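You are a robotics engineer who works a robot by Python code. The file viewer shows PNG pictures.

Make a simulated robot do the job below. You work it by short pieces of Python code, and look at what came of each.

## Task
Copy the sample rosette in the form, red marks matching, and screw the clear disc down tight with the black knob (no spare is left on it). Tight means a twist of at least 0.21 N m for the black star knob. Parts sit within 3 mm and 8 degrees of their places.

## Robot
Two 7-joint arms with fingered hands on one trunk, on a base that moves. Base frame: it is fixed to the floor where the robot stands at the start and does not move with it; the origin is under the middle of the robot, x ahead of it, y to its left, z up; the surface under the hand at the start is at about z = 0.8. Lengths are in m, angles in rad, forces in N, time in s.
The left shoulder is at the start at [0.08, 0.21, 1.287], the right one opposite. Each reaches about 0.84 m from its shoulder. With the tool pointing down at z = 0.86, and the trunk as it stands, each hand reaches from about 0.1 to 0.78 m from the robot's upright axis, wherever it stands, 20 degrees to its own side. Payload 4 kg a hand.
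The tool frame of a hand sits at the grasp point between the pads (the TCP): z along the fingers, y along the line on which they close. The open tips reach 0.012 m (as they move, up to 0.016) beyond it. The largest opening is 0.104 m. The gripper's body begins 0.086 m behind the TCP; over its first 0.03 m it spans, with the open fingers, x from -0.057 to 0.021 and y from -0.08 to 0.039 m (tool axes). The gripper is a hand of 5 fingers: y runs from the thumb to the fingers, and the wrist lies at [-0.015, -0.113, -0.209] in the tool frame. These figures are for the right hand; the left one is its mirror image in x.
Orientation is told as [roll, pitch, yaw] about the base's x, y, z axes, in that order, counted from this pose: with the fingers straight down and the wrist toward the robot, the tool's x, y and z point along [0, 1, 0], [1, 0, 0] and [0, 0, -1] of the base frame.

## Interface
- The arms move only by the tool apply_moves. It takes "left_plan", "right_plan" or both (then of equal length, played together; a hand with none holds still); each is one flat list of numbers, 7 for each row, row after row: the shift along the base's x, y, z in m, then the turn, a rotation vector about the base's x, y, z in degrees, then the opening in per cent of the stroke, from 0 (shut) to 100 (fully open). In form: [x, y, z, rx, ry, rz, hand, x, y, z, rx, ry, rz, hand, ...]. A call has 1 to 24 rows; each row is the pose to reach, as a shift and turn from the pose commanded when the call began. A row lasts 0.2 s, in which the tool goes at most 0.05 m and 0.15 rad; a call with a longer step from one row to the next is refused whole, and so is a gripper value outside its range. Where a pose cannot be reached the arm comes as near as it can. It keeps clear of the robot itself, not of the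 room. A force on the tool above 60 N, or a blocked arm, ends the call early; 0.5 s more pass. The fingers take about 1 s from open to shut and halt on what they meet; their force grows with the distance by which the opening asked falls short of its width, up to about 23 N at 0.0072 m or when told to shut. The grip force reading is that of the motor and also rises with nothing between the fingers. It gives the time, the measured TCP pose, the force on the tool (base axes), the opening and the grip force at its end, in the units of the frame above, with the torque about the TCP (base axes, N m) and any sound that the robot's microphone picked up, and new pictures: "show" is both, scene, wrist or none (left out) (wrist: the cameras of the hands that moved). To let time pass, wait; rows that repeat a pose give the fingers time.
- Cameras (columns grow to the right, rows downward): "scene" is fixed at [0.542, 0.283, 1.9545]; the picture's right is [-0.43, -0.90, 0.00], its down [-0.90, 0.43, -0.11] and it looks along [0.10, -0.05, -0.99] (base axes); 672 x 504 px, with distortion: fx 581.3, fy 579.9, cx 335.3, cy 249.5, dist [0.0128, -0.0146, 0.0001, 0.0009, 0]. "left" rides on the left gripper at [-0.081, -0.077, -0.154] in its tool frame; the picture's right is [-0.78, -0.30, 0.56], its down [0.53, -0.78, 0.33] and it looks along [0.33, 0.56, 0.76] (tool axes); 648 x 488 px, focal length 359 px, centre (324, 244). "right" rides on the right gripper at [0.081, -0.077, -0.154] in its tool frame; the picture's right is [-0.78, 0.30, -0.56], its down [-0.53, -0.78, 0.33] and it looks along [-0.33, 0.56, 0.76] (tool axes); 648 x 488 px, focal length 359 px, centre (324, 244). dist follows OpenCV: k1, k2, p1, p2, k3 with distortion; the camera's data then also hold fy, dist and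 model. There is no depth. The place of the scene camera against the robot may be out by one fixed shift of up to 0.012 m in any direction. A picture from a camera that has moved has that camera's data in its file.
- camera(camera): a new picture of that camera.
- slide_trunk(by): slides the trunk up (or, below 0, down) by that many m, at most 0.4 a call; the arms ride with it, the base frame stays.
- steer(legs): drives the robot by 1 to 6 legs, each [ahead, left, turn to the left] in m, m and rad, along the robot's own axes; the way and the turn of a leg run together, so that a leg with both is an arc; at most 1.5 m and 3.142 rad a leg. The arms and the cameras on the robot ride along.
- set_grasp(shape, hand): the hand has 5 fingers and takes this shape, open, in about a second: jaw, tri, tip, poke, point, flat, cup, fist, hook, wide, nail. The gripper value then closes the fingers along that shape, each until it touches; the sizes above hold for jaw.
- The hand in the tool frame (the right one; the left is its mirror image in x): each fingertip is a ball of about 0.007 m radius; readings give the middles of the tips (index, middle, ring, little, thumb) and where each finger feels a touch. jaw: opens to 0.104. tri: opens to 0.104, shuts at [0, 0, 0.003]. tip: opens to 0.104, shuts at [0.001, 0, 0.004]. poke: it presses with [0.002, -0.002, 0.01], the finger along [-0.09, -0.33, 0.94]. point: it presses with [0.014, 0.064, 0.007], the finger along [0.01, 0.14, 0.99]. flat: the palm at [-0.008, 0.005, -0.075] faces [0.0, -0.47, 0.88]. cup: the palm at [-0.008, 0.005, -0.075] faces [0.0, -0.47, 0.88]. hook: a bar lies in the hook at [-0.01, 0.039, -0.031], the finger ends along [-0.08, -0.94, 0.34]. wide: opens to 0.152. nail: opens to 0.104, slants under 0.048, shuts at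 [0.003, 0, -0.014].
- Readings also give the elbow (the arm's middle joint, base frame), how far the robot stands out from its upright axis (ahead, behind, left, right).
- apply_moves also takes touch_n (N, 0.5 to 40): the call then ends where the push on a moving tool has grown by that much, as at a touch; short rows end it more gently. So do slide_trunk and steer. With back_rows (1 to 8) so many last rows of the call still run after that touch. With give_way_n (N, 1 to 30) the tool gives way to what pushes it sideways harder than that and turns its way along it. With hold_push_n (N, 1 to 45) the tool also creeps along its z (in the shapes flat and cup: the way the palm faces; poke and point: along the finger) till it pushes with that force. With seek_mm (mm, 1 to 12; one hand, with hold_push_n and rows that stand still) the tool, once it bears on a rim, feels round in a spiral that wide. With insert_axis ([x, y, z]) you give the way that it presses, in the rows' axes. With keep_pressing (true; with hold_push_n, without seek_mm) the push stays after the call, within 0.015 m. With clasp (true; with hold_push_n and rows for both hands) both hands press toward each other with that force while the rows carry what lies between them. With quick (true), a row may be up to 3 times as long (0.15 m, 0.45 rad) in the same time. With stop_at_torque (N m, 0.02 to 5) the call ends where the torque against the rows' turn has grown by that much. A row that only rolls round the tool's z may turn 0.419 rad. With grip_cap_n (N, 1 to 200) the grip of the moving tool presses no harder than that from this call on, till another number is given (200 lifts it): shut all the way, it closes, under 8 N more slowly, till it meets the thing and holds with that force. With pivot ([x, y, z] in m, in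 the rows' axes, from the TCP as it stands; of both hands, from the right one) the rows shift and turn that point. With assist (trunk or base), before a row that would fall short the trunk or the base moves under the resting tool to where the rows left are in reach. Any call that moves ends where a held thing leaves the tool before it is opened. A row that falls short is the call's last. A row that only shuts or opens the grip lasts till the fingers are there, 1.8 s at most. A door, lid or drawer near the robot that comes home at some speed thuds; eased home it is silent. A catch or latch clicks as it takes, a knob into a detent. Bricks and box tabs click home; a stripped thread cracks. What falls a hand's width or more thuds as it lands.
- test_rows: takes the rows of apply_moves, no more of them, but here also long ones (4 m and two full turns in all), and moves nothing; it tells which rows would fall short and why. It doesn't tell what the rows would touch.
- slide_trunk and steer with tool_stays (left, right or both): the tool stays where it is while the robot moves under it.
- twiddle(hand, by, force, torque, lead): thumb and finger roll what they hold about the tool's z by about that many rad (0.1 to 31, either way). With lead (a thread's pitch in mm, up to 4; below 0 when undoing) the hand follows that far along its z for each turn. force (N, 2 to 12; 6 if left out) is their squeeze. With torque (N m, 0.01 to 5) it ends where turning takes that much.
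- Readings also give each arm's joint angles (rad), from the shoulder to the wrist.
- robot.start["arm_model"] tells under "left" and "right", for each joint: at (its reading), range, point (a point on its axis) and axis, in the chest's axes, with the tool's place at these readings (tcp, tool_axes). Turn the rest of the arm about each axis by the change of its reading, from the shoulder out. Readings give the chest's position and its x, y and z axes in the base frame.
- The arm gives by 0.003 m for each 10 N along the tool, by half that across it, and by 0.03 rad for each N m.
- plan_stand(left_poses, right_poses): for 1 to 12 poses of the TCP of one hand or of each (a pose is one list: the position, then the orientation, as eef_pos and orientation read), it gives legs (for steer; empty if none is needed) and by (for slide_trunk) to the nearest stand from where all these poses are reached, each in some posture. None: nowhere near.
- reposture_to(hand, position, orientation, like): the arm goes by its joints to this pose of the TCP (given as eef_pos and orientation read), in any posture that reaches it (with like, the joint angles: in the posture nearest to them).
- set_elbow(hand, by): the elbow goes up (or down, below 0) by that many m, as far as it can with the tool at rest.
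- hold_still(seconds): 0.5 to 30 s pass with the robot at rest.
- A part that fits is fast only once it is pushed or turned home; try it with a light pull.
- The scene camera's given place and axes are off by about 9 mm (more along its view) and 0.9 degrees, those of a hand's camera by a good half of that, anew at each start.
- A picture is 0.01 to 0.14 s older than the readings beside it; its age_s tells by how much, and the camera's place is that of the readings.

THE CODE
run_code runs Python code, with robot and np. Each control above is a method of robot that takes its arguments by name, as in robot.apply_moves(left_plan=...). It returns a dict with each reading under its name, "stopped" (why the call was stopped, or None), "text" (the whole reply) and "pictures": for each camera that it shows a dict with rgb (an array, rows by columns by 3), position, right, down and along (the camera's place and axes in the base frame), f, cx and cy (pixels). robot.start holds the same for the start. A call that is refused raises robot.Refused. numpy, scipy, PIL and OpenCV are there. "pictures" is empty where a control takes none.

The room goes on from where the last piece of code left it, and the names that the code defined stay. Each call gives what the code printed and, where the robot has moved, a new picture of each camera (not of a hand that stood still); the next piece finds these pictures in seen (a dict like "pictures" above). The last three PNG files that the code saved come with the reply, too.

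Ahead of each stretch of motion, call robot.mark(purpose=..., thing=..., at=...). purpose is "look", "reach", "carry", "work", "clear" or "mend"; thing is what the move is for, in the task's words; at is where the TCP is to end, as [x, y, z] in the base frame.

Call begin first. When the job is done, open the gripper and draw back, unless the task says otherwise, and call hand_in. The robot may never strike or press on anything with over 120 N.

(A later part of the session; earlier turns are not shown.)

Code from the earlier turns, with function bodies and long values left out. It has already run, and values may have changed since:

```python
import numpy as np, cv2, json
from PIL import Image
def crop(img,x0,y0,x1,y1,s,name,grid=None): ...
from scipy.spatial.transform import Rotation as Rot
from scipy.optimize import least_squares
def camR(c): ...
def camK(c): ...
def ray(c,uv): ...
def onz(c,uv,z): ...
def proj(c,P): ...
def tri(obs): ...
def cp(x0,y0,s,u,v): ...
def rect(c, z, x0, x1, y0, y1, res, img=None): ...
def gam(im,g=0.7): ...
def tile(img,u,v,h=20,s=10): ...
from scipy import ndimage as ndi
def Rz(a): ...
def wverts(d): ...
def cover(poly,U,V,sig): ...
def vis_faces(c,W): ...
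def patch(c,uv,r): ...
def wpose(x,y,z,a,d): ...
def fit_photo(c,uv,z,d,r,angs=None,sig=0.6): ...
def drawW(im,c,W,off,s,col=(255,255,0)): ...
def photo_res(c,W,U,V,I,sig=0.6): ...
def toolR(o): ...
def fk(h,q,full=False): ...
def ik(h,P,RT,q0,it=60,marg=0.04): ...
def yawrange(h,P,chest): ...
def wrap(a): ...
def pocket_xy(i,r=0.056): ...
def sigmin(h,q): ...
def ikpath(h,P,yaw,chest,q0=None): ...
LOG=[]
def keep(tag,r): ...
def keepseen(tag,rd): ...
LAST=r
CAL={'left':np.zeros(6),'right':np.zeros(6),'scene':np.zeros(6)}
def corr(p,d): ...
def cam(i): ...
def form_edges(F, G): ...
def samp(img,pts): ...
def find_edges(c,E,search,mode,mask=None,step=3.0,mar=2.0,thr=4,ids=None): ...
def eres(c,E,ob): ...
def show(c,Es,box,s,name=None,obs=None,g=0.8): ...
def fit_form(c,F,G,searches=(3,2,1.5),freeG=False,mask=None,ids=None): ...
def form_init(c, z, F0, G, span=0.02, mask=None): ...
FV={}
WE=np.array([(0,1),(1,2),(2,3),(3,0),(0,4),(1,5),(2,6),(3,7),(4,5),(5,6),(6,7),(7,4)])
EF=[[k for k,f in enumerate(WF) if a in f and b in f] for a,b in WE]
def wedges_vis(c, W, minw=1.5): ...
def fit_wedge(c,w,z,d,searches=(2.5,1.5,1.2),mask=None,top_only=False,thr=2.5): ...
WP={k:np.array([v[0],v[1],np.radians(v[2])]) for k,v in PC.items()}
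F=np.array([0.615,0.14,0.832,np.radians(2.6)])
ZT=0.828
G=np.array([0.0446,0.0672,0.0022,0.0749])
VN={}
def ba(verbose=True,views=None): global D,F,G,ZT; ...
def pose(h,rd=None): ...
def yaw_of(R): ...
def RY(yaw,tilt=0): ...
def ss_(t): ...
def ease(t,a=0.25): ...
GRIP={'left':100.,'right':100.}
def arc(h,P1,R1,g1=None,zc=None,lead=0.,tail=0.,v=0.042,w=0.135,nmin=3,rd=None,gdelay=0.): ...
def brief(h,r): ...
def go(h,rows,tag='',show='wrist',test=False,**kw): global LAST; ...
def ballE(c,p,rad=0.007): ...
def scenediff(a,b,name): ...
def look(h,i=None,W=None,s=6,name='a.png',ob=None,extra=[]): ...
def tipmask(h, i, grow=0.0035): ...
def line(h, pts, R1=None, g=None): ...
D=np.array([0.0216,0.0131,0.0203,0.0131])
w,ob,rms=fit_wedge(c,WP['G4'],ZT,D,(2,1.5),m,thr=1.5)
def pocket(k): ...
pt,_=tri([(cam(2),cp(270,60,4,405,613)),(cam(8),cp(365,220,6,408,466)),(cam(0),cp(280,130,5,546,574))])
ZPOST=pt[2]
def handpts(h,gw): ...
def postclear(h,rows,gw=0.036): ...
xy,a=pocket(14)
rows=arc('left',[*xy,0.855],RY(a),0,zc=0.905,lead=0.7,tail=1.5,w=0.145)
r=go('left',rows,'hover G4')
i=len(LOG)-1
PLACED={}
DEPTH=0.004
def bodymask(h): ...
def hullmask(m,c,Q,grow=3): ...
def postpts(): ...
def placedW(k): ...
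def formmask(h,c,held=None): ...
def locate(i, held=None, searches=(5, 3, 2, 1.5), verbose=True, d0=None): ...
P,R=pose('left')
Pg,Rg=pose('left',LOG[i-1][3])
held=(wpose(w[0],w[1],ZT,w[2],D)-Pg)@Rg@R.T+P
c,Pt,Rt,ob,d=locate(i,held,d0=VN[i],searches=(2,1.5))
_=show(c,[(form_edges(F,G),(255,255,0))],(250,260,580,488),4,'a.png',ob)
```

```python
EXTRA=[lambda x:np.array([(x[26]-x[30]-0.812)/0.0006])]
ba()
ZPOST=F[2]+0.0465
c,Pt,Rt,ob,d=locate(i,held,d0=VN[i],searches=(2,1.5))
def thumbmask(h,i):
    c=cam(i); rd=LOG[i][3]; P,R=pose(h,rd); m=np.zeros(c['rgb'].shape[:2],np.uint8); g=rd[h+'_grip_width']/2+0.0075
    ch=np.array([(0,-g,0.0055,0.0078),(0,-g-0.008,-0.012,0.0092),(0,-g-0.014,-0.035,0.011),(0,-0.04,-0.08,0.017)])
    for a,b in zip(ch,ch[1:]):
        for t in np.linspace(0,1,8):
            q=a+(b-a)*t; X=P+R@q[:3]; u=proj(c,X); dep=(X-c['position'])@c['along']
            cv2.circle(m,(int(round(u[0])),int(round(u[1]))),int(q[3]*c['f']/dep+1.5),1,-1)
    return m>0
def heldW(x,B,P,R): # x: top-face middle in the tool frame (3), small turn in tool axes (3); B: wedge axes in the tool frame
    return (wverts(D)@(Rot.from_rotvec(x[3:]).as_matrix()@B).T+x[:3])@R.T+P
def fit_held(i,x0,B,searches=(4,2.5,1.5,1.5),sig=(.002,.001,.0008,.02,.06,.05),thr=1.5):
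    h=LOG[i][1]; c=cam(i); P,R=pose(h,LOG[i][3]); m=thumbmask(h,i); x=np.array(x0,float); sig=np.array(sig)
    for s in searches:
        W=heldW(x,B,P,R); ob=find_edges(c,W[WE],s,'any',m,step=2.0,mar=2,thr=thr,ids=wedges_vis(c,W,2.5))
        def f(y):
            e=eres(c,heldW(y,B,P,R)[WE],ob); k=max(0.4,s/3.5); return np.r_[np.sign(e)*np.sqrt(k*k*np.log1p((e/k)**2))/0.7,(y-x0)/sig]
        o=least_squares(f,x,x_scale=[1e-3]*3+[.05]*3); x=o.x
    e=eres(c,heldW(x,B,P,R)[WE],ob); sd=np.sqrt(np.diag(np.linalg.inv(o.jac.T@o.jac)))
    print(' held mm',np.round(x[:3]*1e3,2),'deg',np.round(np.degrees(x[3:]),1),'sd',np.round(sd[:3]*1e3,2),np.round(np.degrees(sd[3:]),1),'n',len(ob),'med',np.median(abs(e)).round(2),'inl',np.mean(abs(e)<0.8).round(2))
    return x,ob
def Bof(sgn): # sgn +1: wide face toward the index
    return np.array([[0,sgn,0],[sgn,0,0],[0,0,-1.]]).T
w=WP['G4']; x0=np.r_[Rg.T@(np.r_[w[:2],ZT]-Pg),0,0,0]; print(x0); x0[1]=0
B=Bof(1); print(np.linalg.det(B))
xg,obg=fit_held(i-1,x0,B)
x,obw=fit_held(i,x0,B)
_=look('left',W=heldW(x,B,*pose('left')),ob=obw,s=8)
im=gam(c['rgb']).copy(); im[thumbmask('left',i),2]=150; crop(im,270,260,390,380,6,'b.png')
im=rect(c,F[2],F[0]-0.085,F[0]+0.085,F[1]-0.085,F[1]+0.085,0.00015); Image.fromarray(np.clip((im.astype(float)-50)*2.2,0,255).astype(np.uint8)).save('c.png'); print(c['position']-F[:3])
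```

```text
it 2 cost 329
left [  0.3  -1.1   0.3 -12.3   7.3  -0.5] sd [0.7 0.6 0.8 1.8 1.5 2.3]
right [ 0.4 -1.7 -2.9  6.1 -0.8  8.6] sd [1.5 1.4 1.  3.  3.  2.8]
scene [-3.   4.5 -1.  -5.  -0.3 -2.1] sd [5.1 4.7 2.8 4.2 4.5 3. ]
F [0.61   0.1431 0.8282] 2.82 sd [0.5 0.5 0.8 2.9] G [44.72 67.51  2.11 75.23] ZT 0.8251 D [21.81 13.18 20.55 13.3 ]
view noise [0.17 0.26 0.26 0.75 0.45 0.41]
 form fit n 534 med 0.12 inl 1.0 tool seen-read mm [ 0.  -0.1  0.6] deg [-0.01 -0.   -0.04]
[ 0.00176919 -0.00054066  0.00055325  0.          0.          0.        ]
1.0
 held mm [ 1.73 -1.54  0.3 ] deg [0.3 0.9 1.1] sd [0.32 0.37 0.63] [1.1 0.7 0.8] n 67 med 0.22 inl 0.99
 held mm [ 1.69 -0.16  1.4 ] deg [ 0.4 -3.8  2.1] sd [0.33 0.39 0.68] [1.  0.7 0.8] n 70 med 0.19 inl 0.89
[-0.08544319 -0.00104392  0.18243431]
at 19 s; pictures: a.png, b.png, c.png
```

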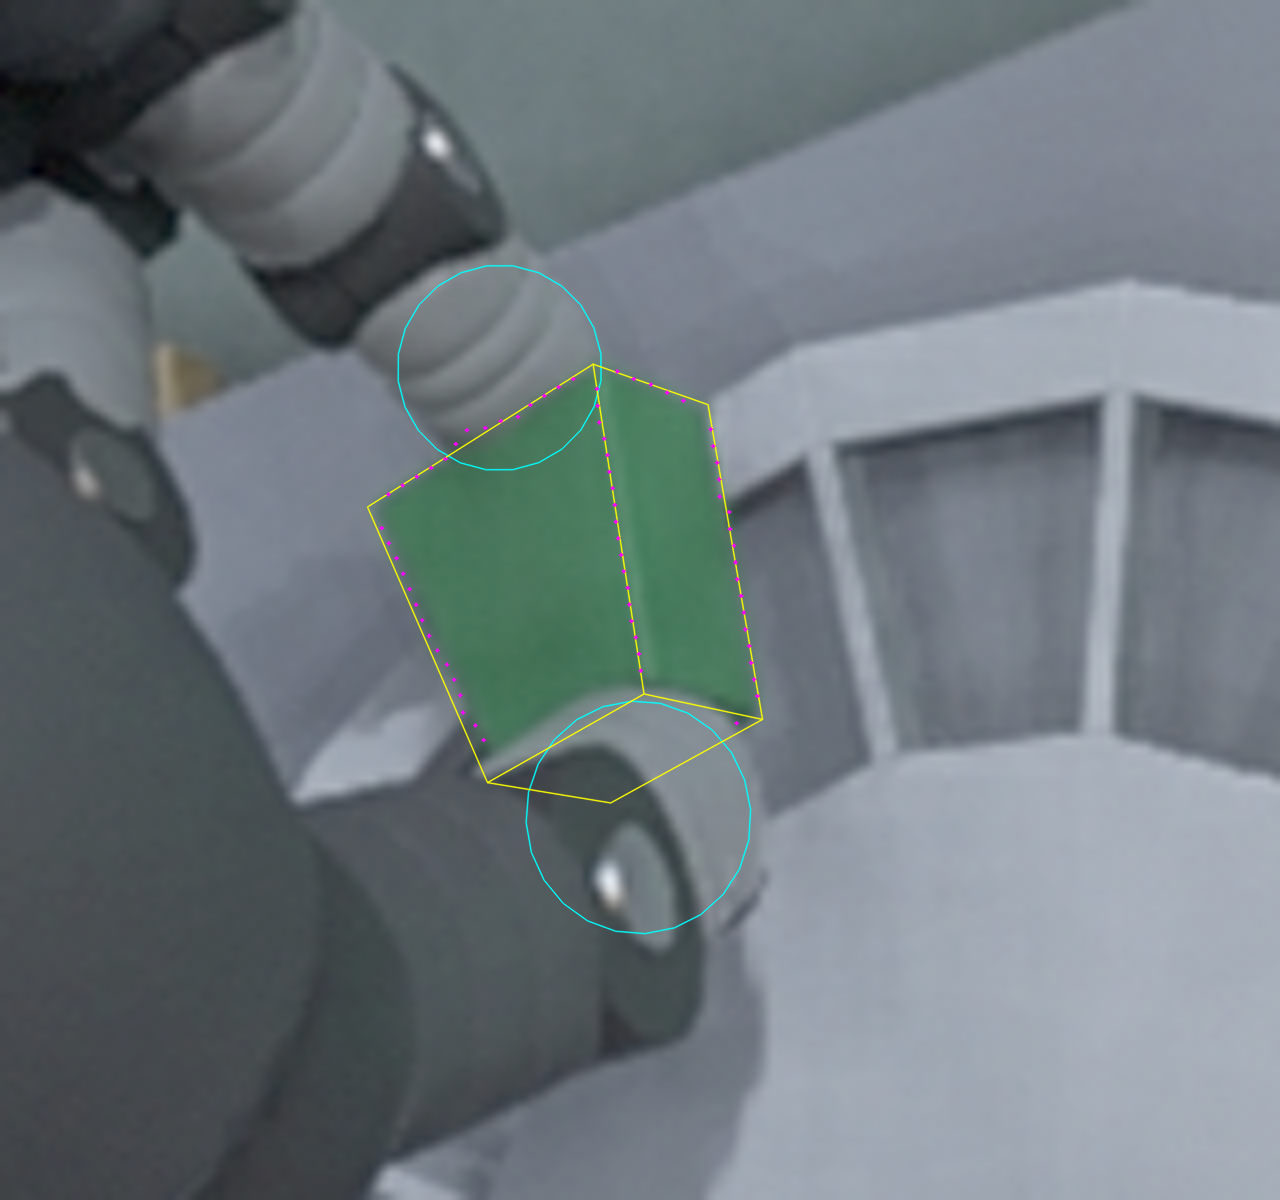

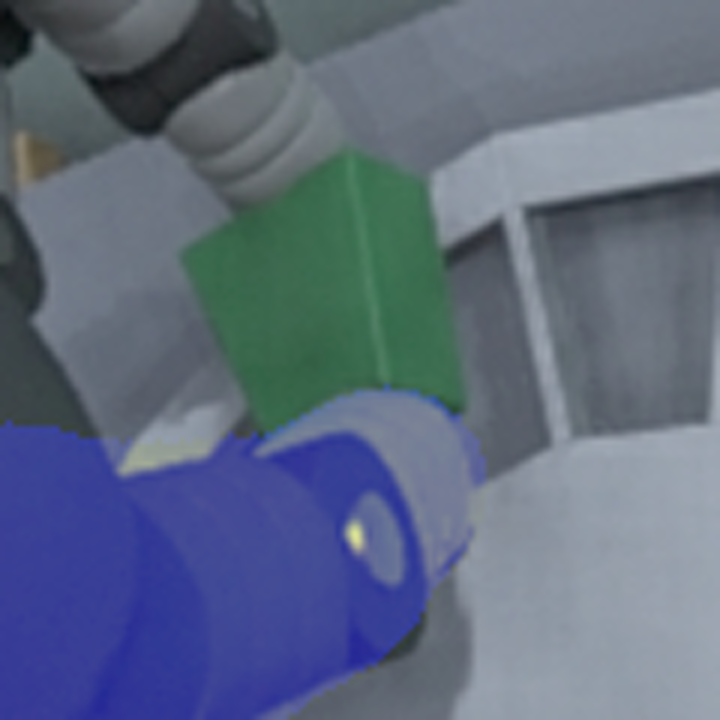

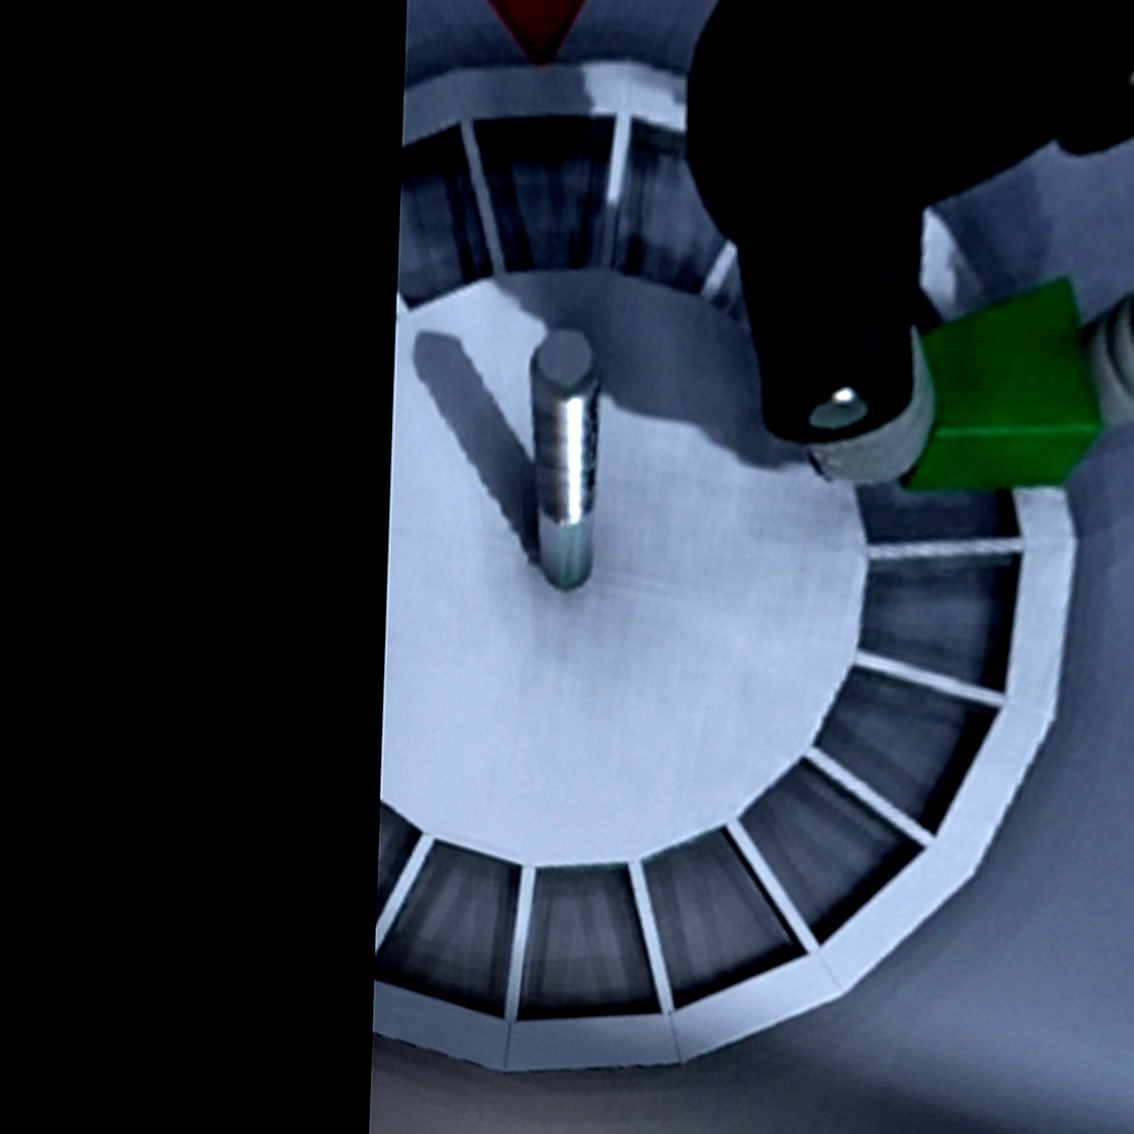

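```python
def wedge_obs(c,W,search,mask,thr=1.5,mar=2.0,minw=2.5,step=2.0,top_only=False):
    img=cv2.GaussianBlur(c['rgb'].astype(np.float32),(0,0),0.6); H_,W_=img.shape[:2]; out=[]; vf=vis_faces(c,W)
    uv=proj(c,W)[WE]; ss=np.arange(-search-3,search+3.01,0.25); sm=ss[2:-2]
    for j in ([0,1,2,3] if top_only else wedges_vis(c,W,minw)):
        p,q=uv[j]; l=np.linalg.norm(q-p); inner=all(k in vf for k in EF[j]) and not top_only
        if l<2*mar+1:continue
        t=(q-p)/l; n=np.array([t[1],-t[0]]); k=max(1,int((l-2*mar)/step))
        for s in mar+(np.arange(k)+.5)*(l-2*mar)/k:
            m=p+t*s
            if not(4<m[0]<W_-5 and 4<m[1]<H_-5):continue
            if mask is not None and mask[int(round(m[1])),int(round(m[0]))]:continue
            pr=samp(img,m+ss[:,None,None]*n+np.array([-1.5,-.5,.5,1.5])[None,:,None]*t).mean(1); g=np.linalg.norm(pr[4:]-pr[:-4],axis=1)/1.732
            if inner: g=ndi.gaussian_filter1d(g,4.0)*1.3
            pk=[a for a in range(1,len(g)-1) if g[a]>=g[a-1] and g[a]>g[a+1] and g[a]>thr and abs(sm[a])<=search+0.5]
            if not pk:continue
            a=max(pk,key=lambda a:g[a]*np.exp(-0.5*(sm[a]/search)**2)); lo,hi=max(0,a-4),min(len(g),a+5)
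            w=np.clip(g[lo:hi]-0.6*g[a],0,None); out.append((j,*(m+(w*sm[lo:hi]).sum()/w.sum()*n),g[a]))
    return np.array(out).reshape(-1,4)
def fit_held(i,x0,B,searches=(4,2.5,1.5,1.5),sig=(.002,.001,.0007,.015,.04,.05),thr=1.5,xs=None):
    h=LOG[i][1]; c=cam(i); P,R=pose(h,LOG[i][3]); m=thumbmask(h,i); x=np.array(x0 if xs is None else xs,float); sig=np.array(sig)
    for s in searches:
        ob=wedge_obs(c,heldW(x,B,P,R),s,m,thr)
        def f(y):
            e=eres(c,heldW(y,B,P,R)[WE],ob); k=max(0.5,s/3.5); return np.r_[np.sign(e)*np.sqrt(k*k*np.log1p((e/k)**2))/1.0,(y-x0)/sig]
        o=least_squares(f,x,x_scale=[1e-3]*3+[.05]*3); x=o.x
    e=eres(c,heldW(x,B,P,R)[WE],ob)
    print(' held mm',np.round(x[:3]*1e3,2),'deg',np.round(np.degrees(x[3:]),1),'n',len(ob),'med',np.median(abs(e)).round(2),'inl',np.mean(abs(e)<0.8).round(2))
    return x,ob
D=np.array([0.0216,0.0130,0.0204,0.0131])
xg,obg=fit_held(i-1,x0,B); x,obw=fit_held(i,x0,B)
_=look('left',W=heldW(x,B,*pose('left')),ob=obw,s=7)
def offset(k,x,B,Pt,Rt):
    W=heldW(x,B,Pt,Rt); bot=W[4:].mean(0); xy,a=pocket(k); ax=(W[4]+W[5]-W[6]-W[7]); ya=np.degrees(np.arctan2(ax[1],ax[0]))
    d=xy-bot[:2]; u=np.array([np.cos(np.radians(a)),np.sin(np.radians(a))])
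    print(' to go mm: radial %.2f tang %.2f  yaw %.1f  foot over walls %.1f'%(d@u*1e3,(u[0]*d[1]-u[1]*d[0])*1e3,wrap(a-ya),(bot[2]-F[2])*1e3))
    return d,wrap(a-ya),bot[2]-F[2],bot
dxy,dyaw,hz,bot=offset(14,x,B,Pt,Rt)
```

```text
held mm [ 1.66 -1.26  0.62] deg [0.1 0.9 0.8] n 68 med 0.23 inl 0.79
 held mm [ 0.9  -0.34  0.99] deg [ 0.2 -0.9  1.2] n 71 med 0.23 inl 0.9
 to go mm: radial -0.35 tang 1.01  yaw 1.1  foot over walls 15.5
at 19 s; pictures: a.png
```

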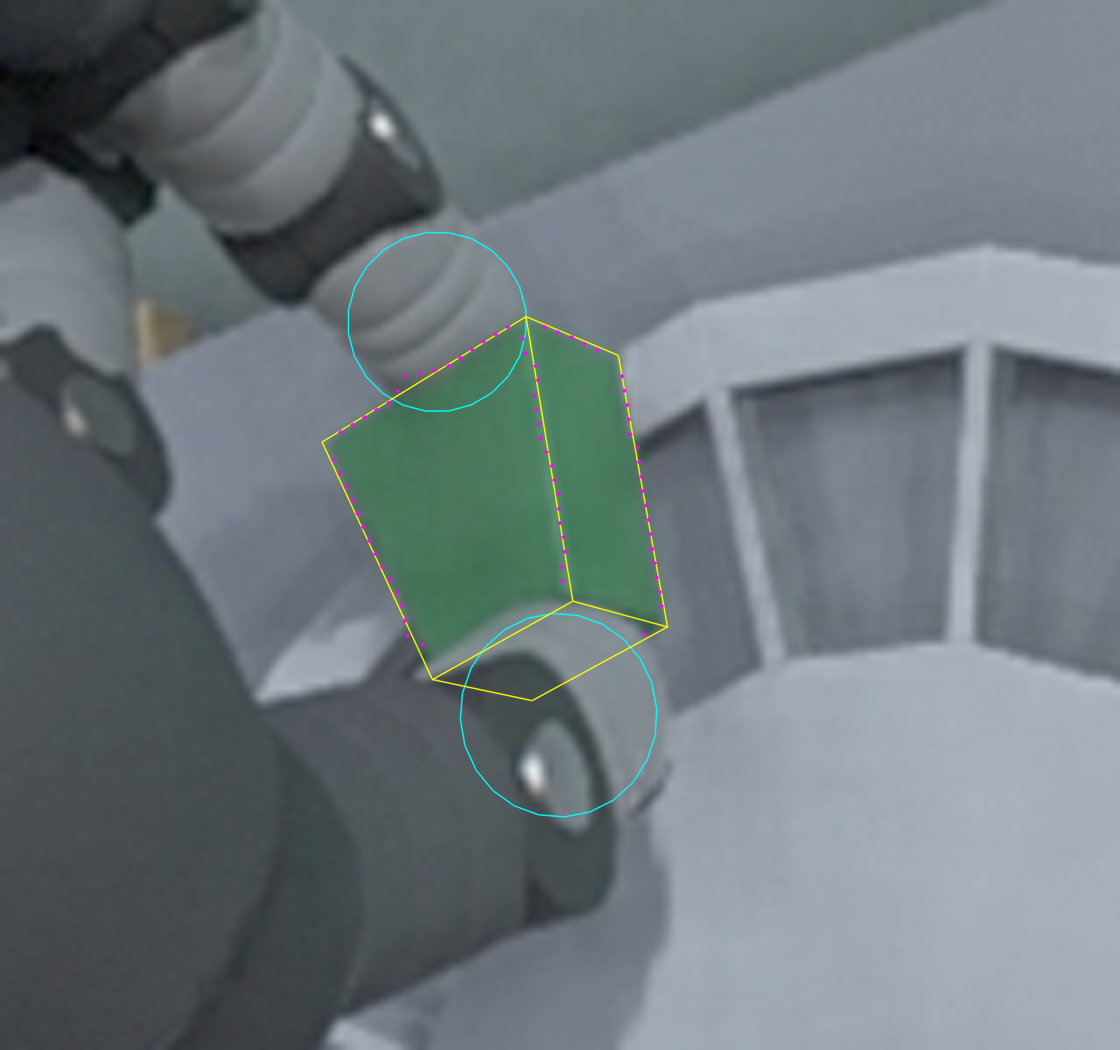

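```python
def rel(h,dxy,dyaw,dzs,g=None,nxy=2):
    # rows: the sideways correction and the turn come in the first rows, then straight down
    return np.array([[dxy[0]*min(1,(k+1)/nxy),dxy[1]*min(1,(k+1)/nxy),dz,0,0,dyaw*min(1,(k+1)/nxy),GRIP[h] if g is None else g] for k,dz in enumerate(dzs)])
dz=-(hz-0.0025)
r=go('left',rel('left',dxy,dyaw,[dz*0.35,dz*0.8,dz]),'low G4')
i=len(LOG)-1; P,R=pose('left'); c,Pt,Rt,ob,d=locate(i,heldW(x,B,P,R)); FV[i]=ob
x2,obw=fit_held(i,x0,B,xs=x,searches=(2.5,1.5,1.5)); dxy,dyaw,hz,bot=offset(14,x2,B,Pt,Rt)
def showplace(i,k,c,W,s=7,name='a.png',ob=None):
    u=proj(c,W).mean(0); return show(c,[(form_edges(F,G)[5*k:5*k+4],(255,128,0)),(W[WE][wedges_vis(c,W,0)],(255,255,0))],(u[0]-60,u[1]-55,u[0]+60,u[1]+55),s,name,ob,g=0.7)
_=showplace(i,14,c,heldW(x2,B,Pt,Rt))
```

```text
left t 19.7 stop None pos [0.622, 0.0869, 0.8441] ori [ -0.2   0.3 -76.1] F [-1.4, 0.6, 0.1] w 0.0174 gf 5.1
 form fit n 511 med 0.13 inl 1.0 tool seen-read mm [-0.3  0.1  0.4] deg [-0.03  0.06 -0.04]
 held mm [ 0.03 -0.75  0.58] deg [-0.1 -1.8 -1.7] n 73 med 0.3 inl 0.64
 to go mm: radial -0.42 tang 1.51  yaw -2.7  foot over walls 2.7
at 20 s; pictures: scene, left, a.png
```

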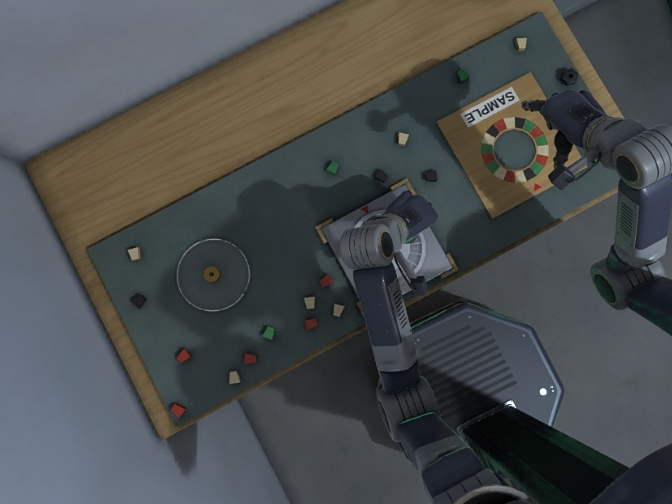

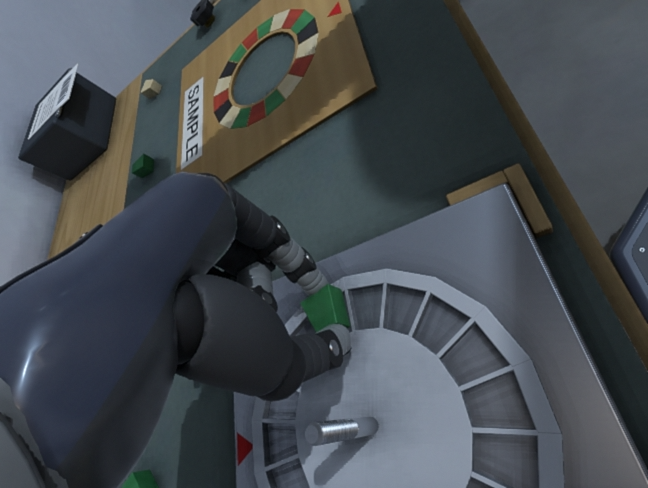

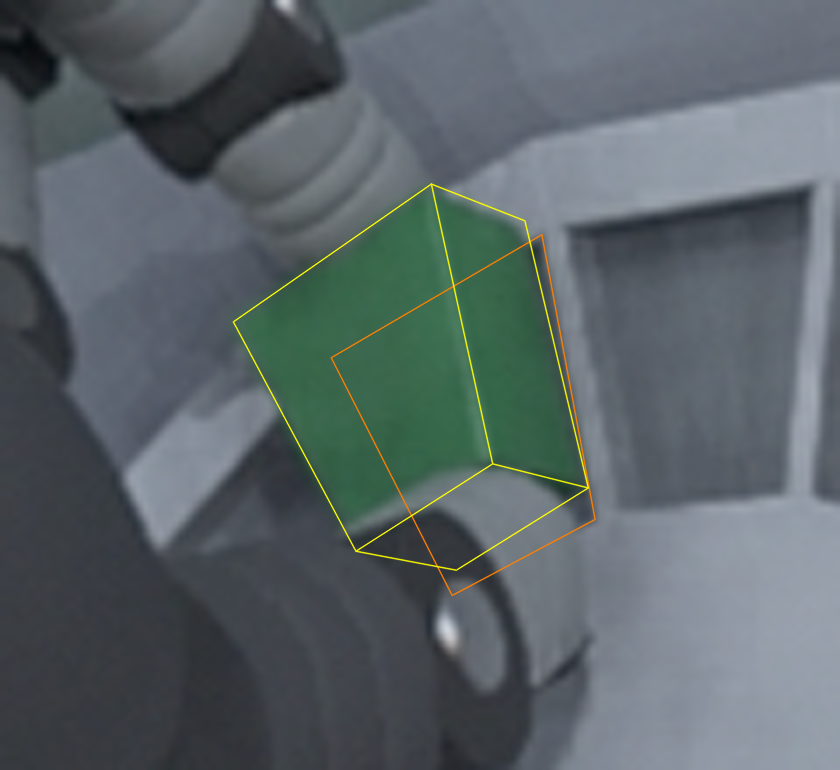

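```python
def wedge_obs(c,W,search,mask,thr=1.5,mar=2.0,minw=2.5,step=2.0,top_only=False,cw=2.5):
    img=cv2.GaussianBlur(c['rgb'].astype(np.float32),(0,0),0.6); H_,W_=img.shape[:2]; out=[]; vf=vis_faces(c,W)
    lum=img.mean(2,keepdims=True); img=lum+(img-lum)*cw
    uvW=proj(c,W); uv=uvW[WE]; cen=uvW.mean(0); ss=np.arange(-search-3,search+3.01,0.25); sm=ss[2:-2]
    for j in ([0,1,2,3] if top_only else wedges_vis(c,W,minw)):
        p,q=uv[j]; l=np.linalg.norm(q-p); inner=all(k in vf for k in EF[j]) and not top_only
        if l<2*mar+1:continue
        t=(q-p)/l; n=np.array([t[1],-t[0]]); k=max(1,int((l-2*mar)/step))
        if n@((p+q)/2-cen)<0:n=-n
        for s in mar+(np.arange(k)+.5)*(l-2*mar)/k:
            m=p+t*s
            if not(4<m[0]<W_-5 and 4<m[1]<H_-5):continue
            if mask is not None and mask[int(round(m[1])),int(round(m[0]))]:continue
            pr=samp(img,m+ss[:,None,None]*n+np.array([-1.5,-.5,.5,1.5])[None,:,None]*t).mean(1); g=np.linalg.norm(pr[4:]-pr[:-4],axis=1)/1.732
            if inner: g=ndi.gaussian_filter1d(g,4.0)*1.3
            pk=[a for a in range(1,len(g)-1) if g[a]>=g[a-1] and g[a]>g[a+1] and g[a]>thr and abs(sm[a])<=search+0.5]
            if not pk:continue
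            if inner: a=max(pk,key=lambda a:g[a]*np.exp(-0.5*(sm[a]/search)**2))
            else: gm=max(g[a] for a in pk); a=[a for a in pk if g[a]>=0.4*gm][0]
            lo,hi=max(0,a-3),min(len(g),a+4)
            w=np.clip(g[lo:hi]-0.7*g[a],0,None); out.append((j,*(m+(w*sm[lo:hi]).sum()/w.sum()*n),g[a]))
    return np.array(out).reshape(-1,4)
xg,obg=fit_held(i-2,x0,B); x,obw=fit_held(i-1,x0,B); x2,obw=fit_held(i,x0,B,xs=x,searches=(2.5,1.5,1.5)); dxy,dyaw,hz,bot=offset(14,x2,B,Pt,Rt)
_=showplace(i,14,c,heldW(x2,B,Pt,Rt)); _=look('left',W=heldW(x2,B,*pose('left')),ob=obw,name='b.png')
Image.fromarray(np.hstack([tile(gam(LOG[j][2]['rgb']),325,315,45,5) for j in (i-2,i-1,i)])).save('c.png')
```

```text
held mm [ 1.63 -1.35  0.63] deg [0.1 1.  0.6] n 68 med 0.22 inl 0.9
 held mm [ 0.96 -0.39  1.14] deg [ 0.2 -1.   1.1] n 71 med 0.28 inl 0.9
 held mm [ 0.03 -0.85  0.63] deg [-0.1 -1.7 -1.7] n 72 med 0.27 inl 0.79
 to go mm: radial -0.31 tang 1.48  yaw -2.7  foot over walls 2.6
at 20 s; pictures: a.png, b.png, c.png
```

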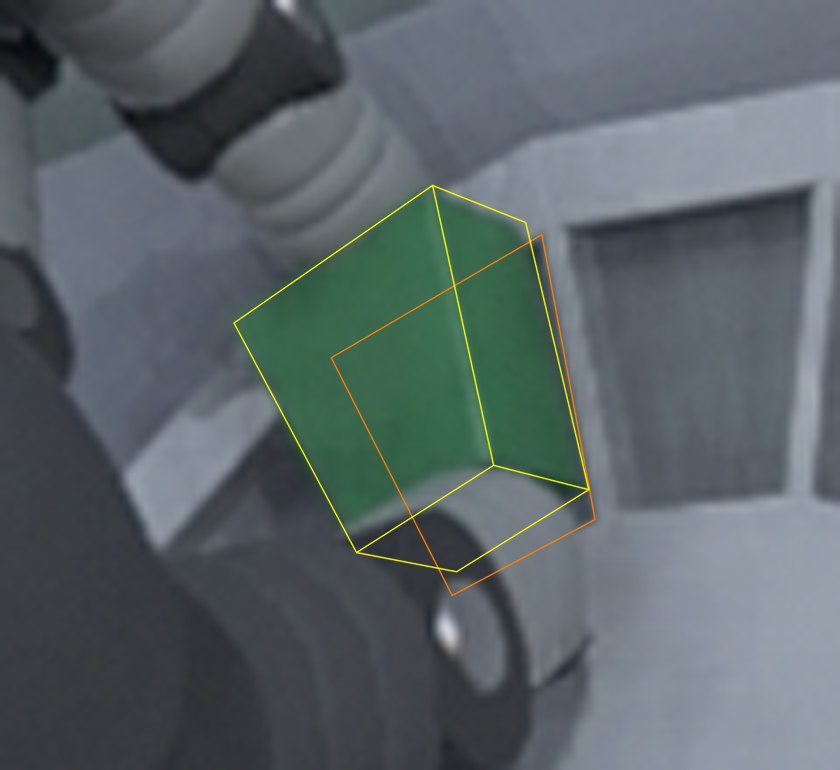

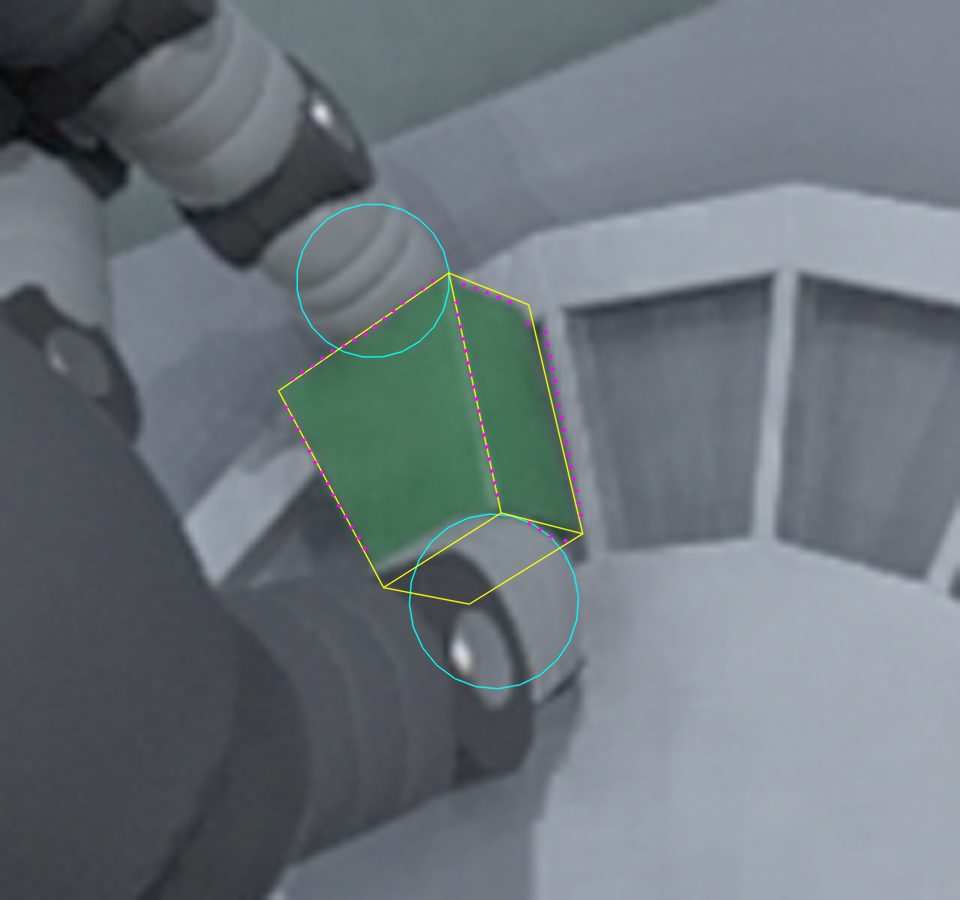

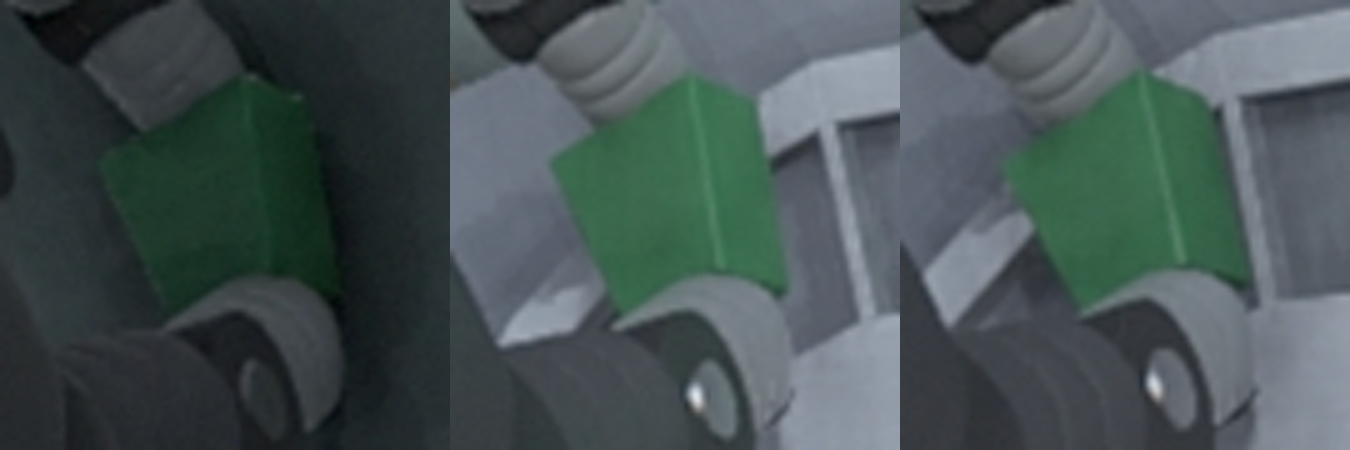

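```python
print(LAST['text'][:620])
r2=robot.camera(camera='left'); keep('again',r2); print(r2['text'][:620])
j=len(LOG)-1
x3,_=fit_held(j,x0,B,xs=x2,searches=(2.5,1.5,1.5))
a_=LOG[i-1][2]['rgb'].astype(float);b_=LOG[i][2]['rgb'].astype(float);c_=LOG[j][2]['rgb'].astype(float)
Image.fromarray(np.hstack([tile(np.clip(128+3*(q-p),0,255).astype(np.uint8),280,310,100,3) for p,q in((a_,b_),(b_,c_))])).save('a.png')
```

```text
t: 19.7
left_eef_pos: [0.622, 0.0869, 0.8441]
left_orientation: [-0.004, 0.005, -1.329]
left_contact_force: [-1.4, 0.6, 0.1]
left_ft_torque: [-0.02, -0.02, 0.01]
left_grip_width: 0.0174
left_finger_force: 5.1
left_shape: tip
left_fingertips: [[-0.0008, 0.0157, 0.0037], [0.008, -0.0017, -0.0566], [0.0251, -0.0042, -0.0639], [0.0376, -0.0067, -0.0693], [-0.0024, -0.0169, 0.0026]]
left_touch: [[-0.0013, 0.0111, 0.0037], -, -, -, [-0.0005, -0.0108, 0.0029]]
left_joint angles: [0.033, 0.426, -0.187, 1.492, 0.667, -1.618, -1.049]
left_elbow: [0.3387, 0.2456, 0.9346]
right_eef_pos: [0.6589, -0.1576, 0.9917]
right_orient
taken
Traceback (most recent call last):
  File "code29", line 5, in <module>
    x3,_=fit_held(j,x0,B,xs=x2,searches=(2.5,1.5,1.5))
         ~~~~~~~~^^^^^^^^^^^^^^^^^^^^^^^^^^^^^^^^^^^^^
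  File "code26", line 21, in fit_held
    h=LOG[i][1]; c=cam(i); P,R=pose(h,LOG[i][3]); m=thumbmask(h,i); x=np.array(x0 if xs is None else xs,float); sig=np.array(sig)
                               ~~~~^^^^^^^^^^^^^
  File "code14", line 4, in pose
    return np.array(rd[h+'_eef_pos'],float),toolR(rd[h+'_orientation'])
                    ~~^^^^^^^^^^^^^^
KeyError: 'left_eef_pos'
at 20 s; pictures: none, as the robot has not moved
```

```python
LOG[j]=(LOG[j][0],LOG[j][1],LOG[j][2],LOG[i][3])
x3,_=fit_held(j,x0,B,xs=x2,searches=(2.5,1.5,1.5))
a_=LOG[i-1][2]['rgb'].astype(float);b_=LOG[i][2]['rgb'].astype(float);c_=LOG[j][2]['rgb'].astype(float)
Image.fromarray(np.hstack([tile(np.clip(128+3*(q-p),0,255).astype(np.uint8),280,310,100,3) for p,q in((a_,b_),(b_,c_))])).save('a.png')
crop(gam(LOG[j][2]['rgb']),285,270,375,370,11,'b.png')
print(LOG[j][2]['position'],LOG[i][2]['position'])
```

```text
held mm [ 0.02 -0.83  0.63] deg [-0.  -1.8 -1.6] n 72 med 0.27 inl 0.79
[0.5255 0.1411 0.9979] [0.5255 0.1411 0.9979]
at 20 s; pictures: a.png, b.png
```

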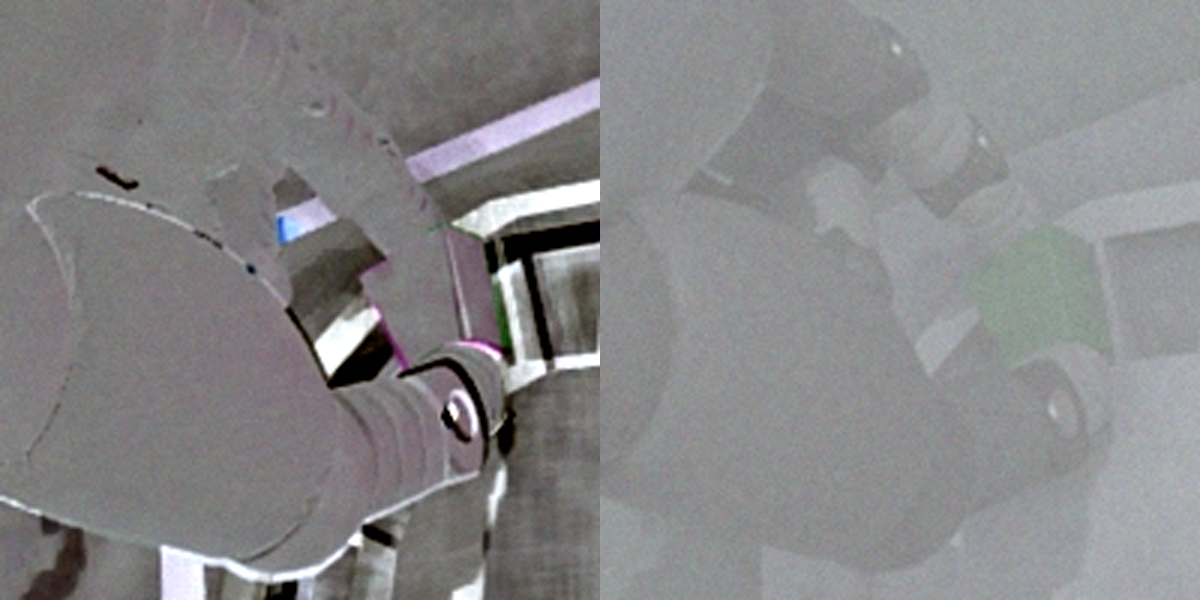

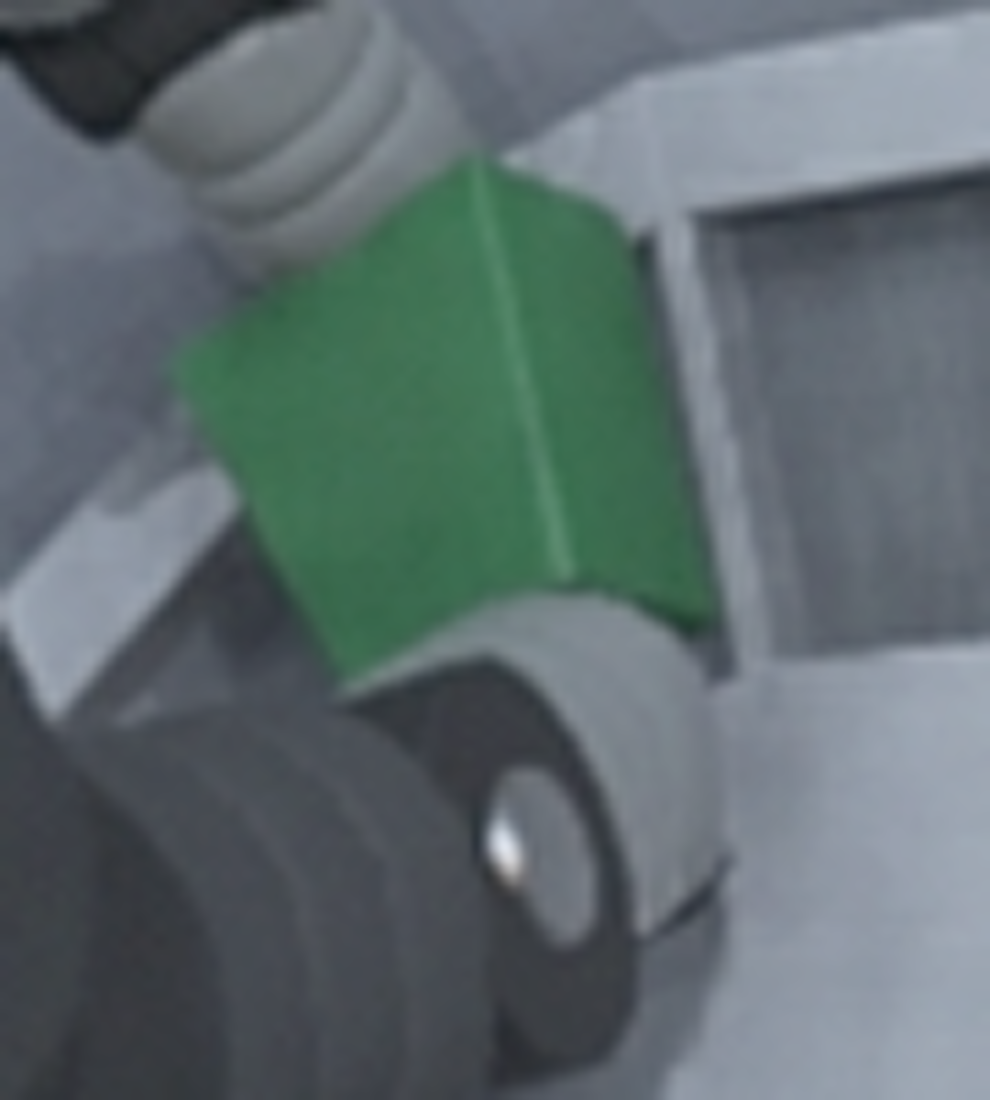

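```python
CUR='G'
FEAT={'G':np.array([-.5,1,-.5]),'R':np.array([1,-.5,-.5]),'C':np.array([.7,.3,-1]),'K':None}
def wedge_obs(c,W,search,mask,thr=1.5,mar=2.0,minw=2.5,step=2.0,top_only=False,col=None):
    col=CUR if col is None else col
    img=cv2.GaussianBlur(c['rgb'].astype(np.float32),(0,0),0.6); H_,W_=img.shape[:2]; out=[]; vf=vis_faces(c,W)
    uvW=proj(c,W); uv=uvW[WE]; cen=uvW.mean(0); ss=np.arange(-search-3,search+3.01,0.25); sm=ss[2:-2]
    for j in ([0,1,2,3] if top_only else wedges_vis(c,W,minw)):
        p,q=uv[j]; l=np.linalg.norm(q-p); inner=all(k in vf for k in EF[j]) and not top_only
        if l<2*mar+1:continue
        t=(q-p)/l; n=np.array([t[1],-t[0]]); k=max(1,int((l-2*mar)/step))
        if n@((p+q)/2-cen)<0:n=-n
        for s in mar+(np.arange(k)+.5)*(l-2*mar)/k:
            m=p+t*s
            if not(4<m[0]<W_-5 and 4<m[1]<H_-5):continue
            if mask is not None and mask[int(round(m[1])),int(round(m[0]))]:continue
            pr=samp(img,m+ss[:,None,None]*n+np.array([-1.5,-.5,.5,1.5])[None,:,None]*t).mean(1); dp=pr[4:]-pr[:-4]
            if inner: g=ndi.gaussian_filter1d(np.linalg.norm(dp,axis=1)/1.732,4.0)*1.3
            elif FEAT[col] is None:
                lp=np.log(pr+8); g=np.linalg.norm(lp[4:]-lp[:-4],axis=1)/1.732*40
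            else: g=-dp@FEAT[col]
            pk=[a for a in range(1,len(g)-1) if g[a]>=g[a-1] and g[a]>g[a+1] and g[a]>thr and abs(sm[a])<=search+0.5]
            if not pk:continue
            if inner or col!='K': a=max(pk,key=lambda a:g[a]*np.exp(-0.5*(sm[a]/search/1.5)**2))
            else: gm=max(g[a] for a in pk); a=[a for a in pk if g[a]>=0.4*gm][0]
            lo,hi=max(0,a-6),min(len(g),a+7)
            w=np.clip(g[lo:hi]-0.6*g[a],0,None); out.append((j,*(m+(w*sm[lo:hi]).sum()/w.sum()*n),g[a]))
    return np.array(out).reshape(-1,4)
xg,obg=fit_held(i-2,x0,B); x,obw=fit_held(i-1,x0,B); x2,obw=fit_held(i,x0,B,xs=x,searches=(2.5,1.5,1.5)); dxy,dyaw,hz,bot=offset(14,x2,B,Pt,Rt)
_=showplace(i,14,c,heldW(x2,B,Pt,Rt),ob=obw,s=9)
```

```text
held mm [ 1.74 -1.57  0.66] deg [0.1 0.8 0.7] n 67 med 0.19 inl 0.97
 held mm [ 1.02 -0.45  1.14] deg [ 0.1 -1.1  1.1] n 71 med 0.24 inl 0.93
 held mm [ 0.45 -0.54  1.09] deg [ 0.  -0.3 -1.7] n 69 med 0.15 inl 0.97
 to go mm: radial -0.58 tang 0.74  yaw -2.7  foot over walls 2.2
at 20 s; pictures: a.png
```

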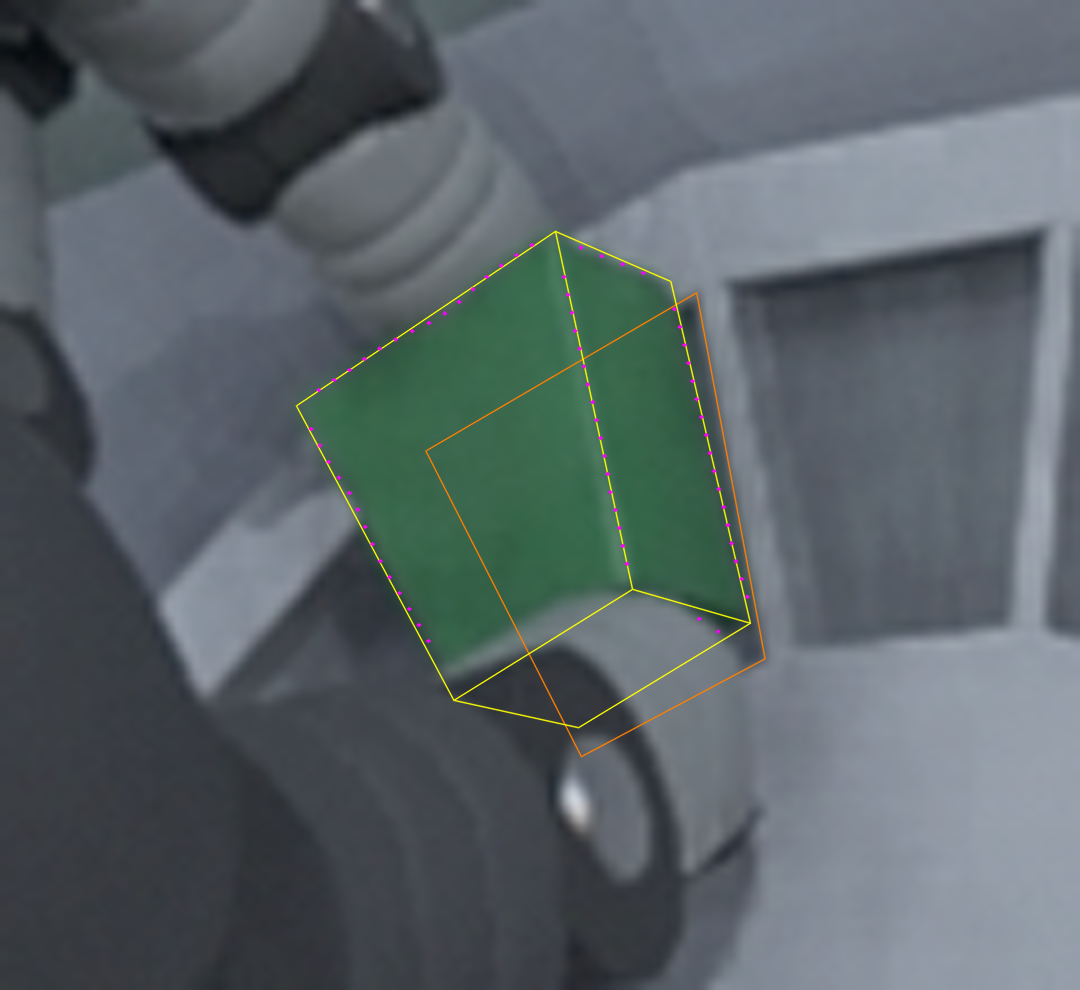

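```python
r=go('left',rel('left',dxy,dyaw,[-0.0003,-0.001,-0.0022,-0.0034,-0.0046,-0.0056,-0.0064],nxy=1),'in G4',touch_n=2.5); print(r['text'][100:560])
i=len(LOG)-1; P,R=pose('left'); c,Pt,Rt,ob,d=locate(i,heldW(x2,B,P,R)); FV[i]=ob
x3,obw=fit_held(i,x0,B,xs=x2,searches=(2.5,1.5,1.5)); dxy,dyaw,hz,bot=offset(14,x3,B,Pt,Rt)
_=showplace(i,14,c,heldW(x3,B,Pt,Rt),s=8); crop(gam(c['rgb']),285,270,375,370,9,'b.png')
```

```text
left t 21.2 stop stopped in row 5 (left hand): the force on the tool changed by as much as was asked; the commanded pose now lies on the row's line, as far along as the tool got pos [0.6217, 0.0887, 0.8418] ori [ -0.1  -0.1 -78.7] F [-0.7, 0.2, -1.5] w 0.0182 gf 5.1
ct_force: [-0.7, 0.2, -1.5]
left_ft_torque: [0.01, 0.02, -0.01]
left_grip_width: 0.0182
left_finger_force: 5.1
left_shape: tip
left_fingertips: [[-0.0009, 0.0145, 0.0044], [0.008, -0.0017, -0.0566], [0.0251, -0.0042, -0.0639], [0.0376, -0.0067, -0.0693], [-0.0009, -0.0174, 0.0035]]
left_touch: [[-0.001, 0.011, 0.0039], -, -, -, [-0.0009, -0.0117, 0.003]]
left_joint angles: [0.038, 0.436, -0.188, 1.47, 0.684, -1.628, -1.096]
left_elbow: [0.3381, 0.2461, 0.9
 form fit n 538 med 0.13 inl 0.99 tool seen-read mm [-1.  -0.2 -0.7] deg [ 0.05  0.04 -0.02]
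 held mm [2.96 0.53 0.42] deg [ 0.  -3.8 -1.1] n 71 med 0.16 inl 0.94
 to go mm: radial -0.13 tang -0.35  yaw 0.4  foot over walls -0.6
at 21 s; pictures: scene, a.png, b.png
```

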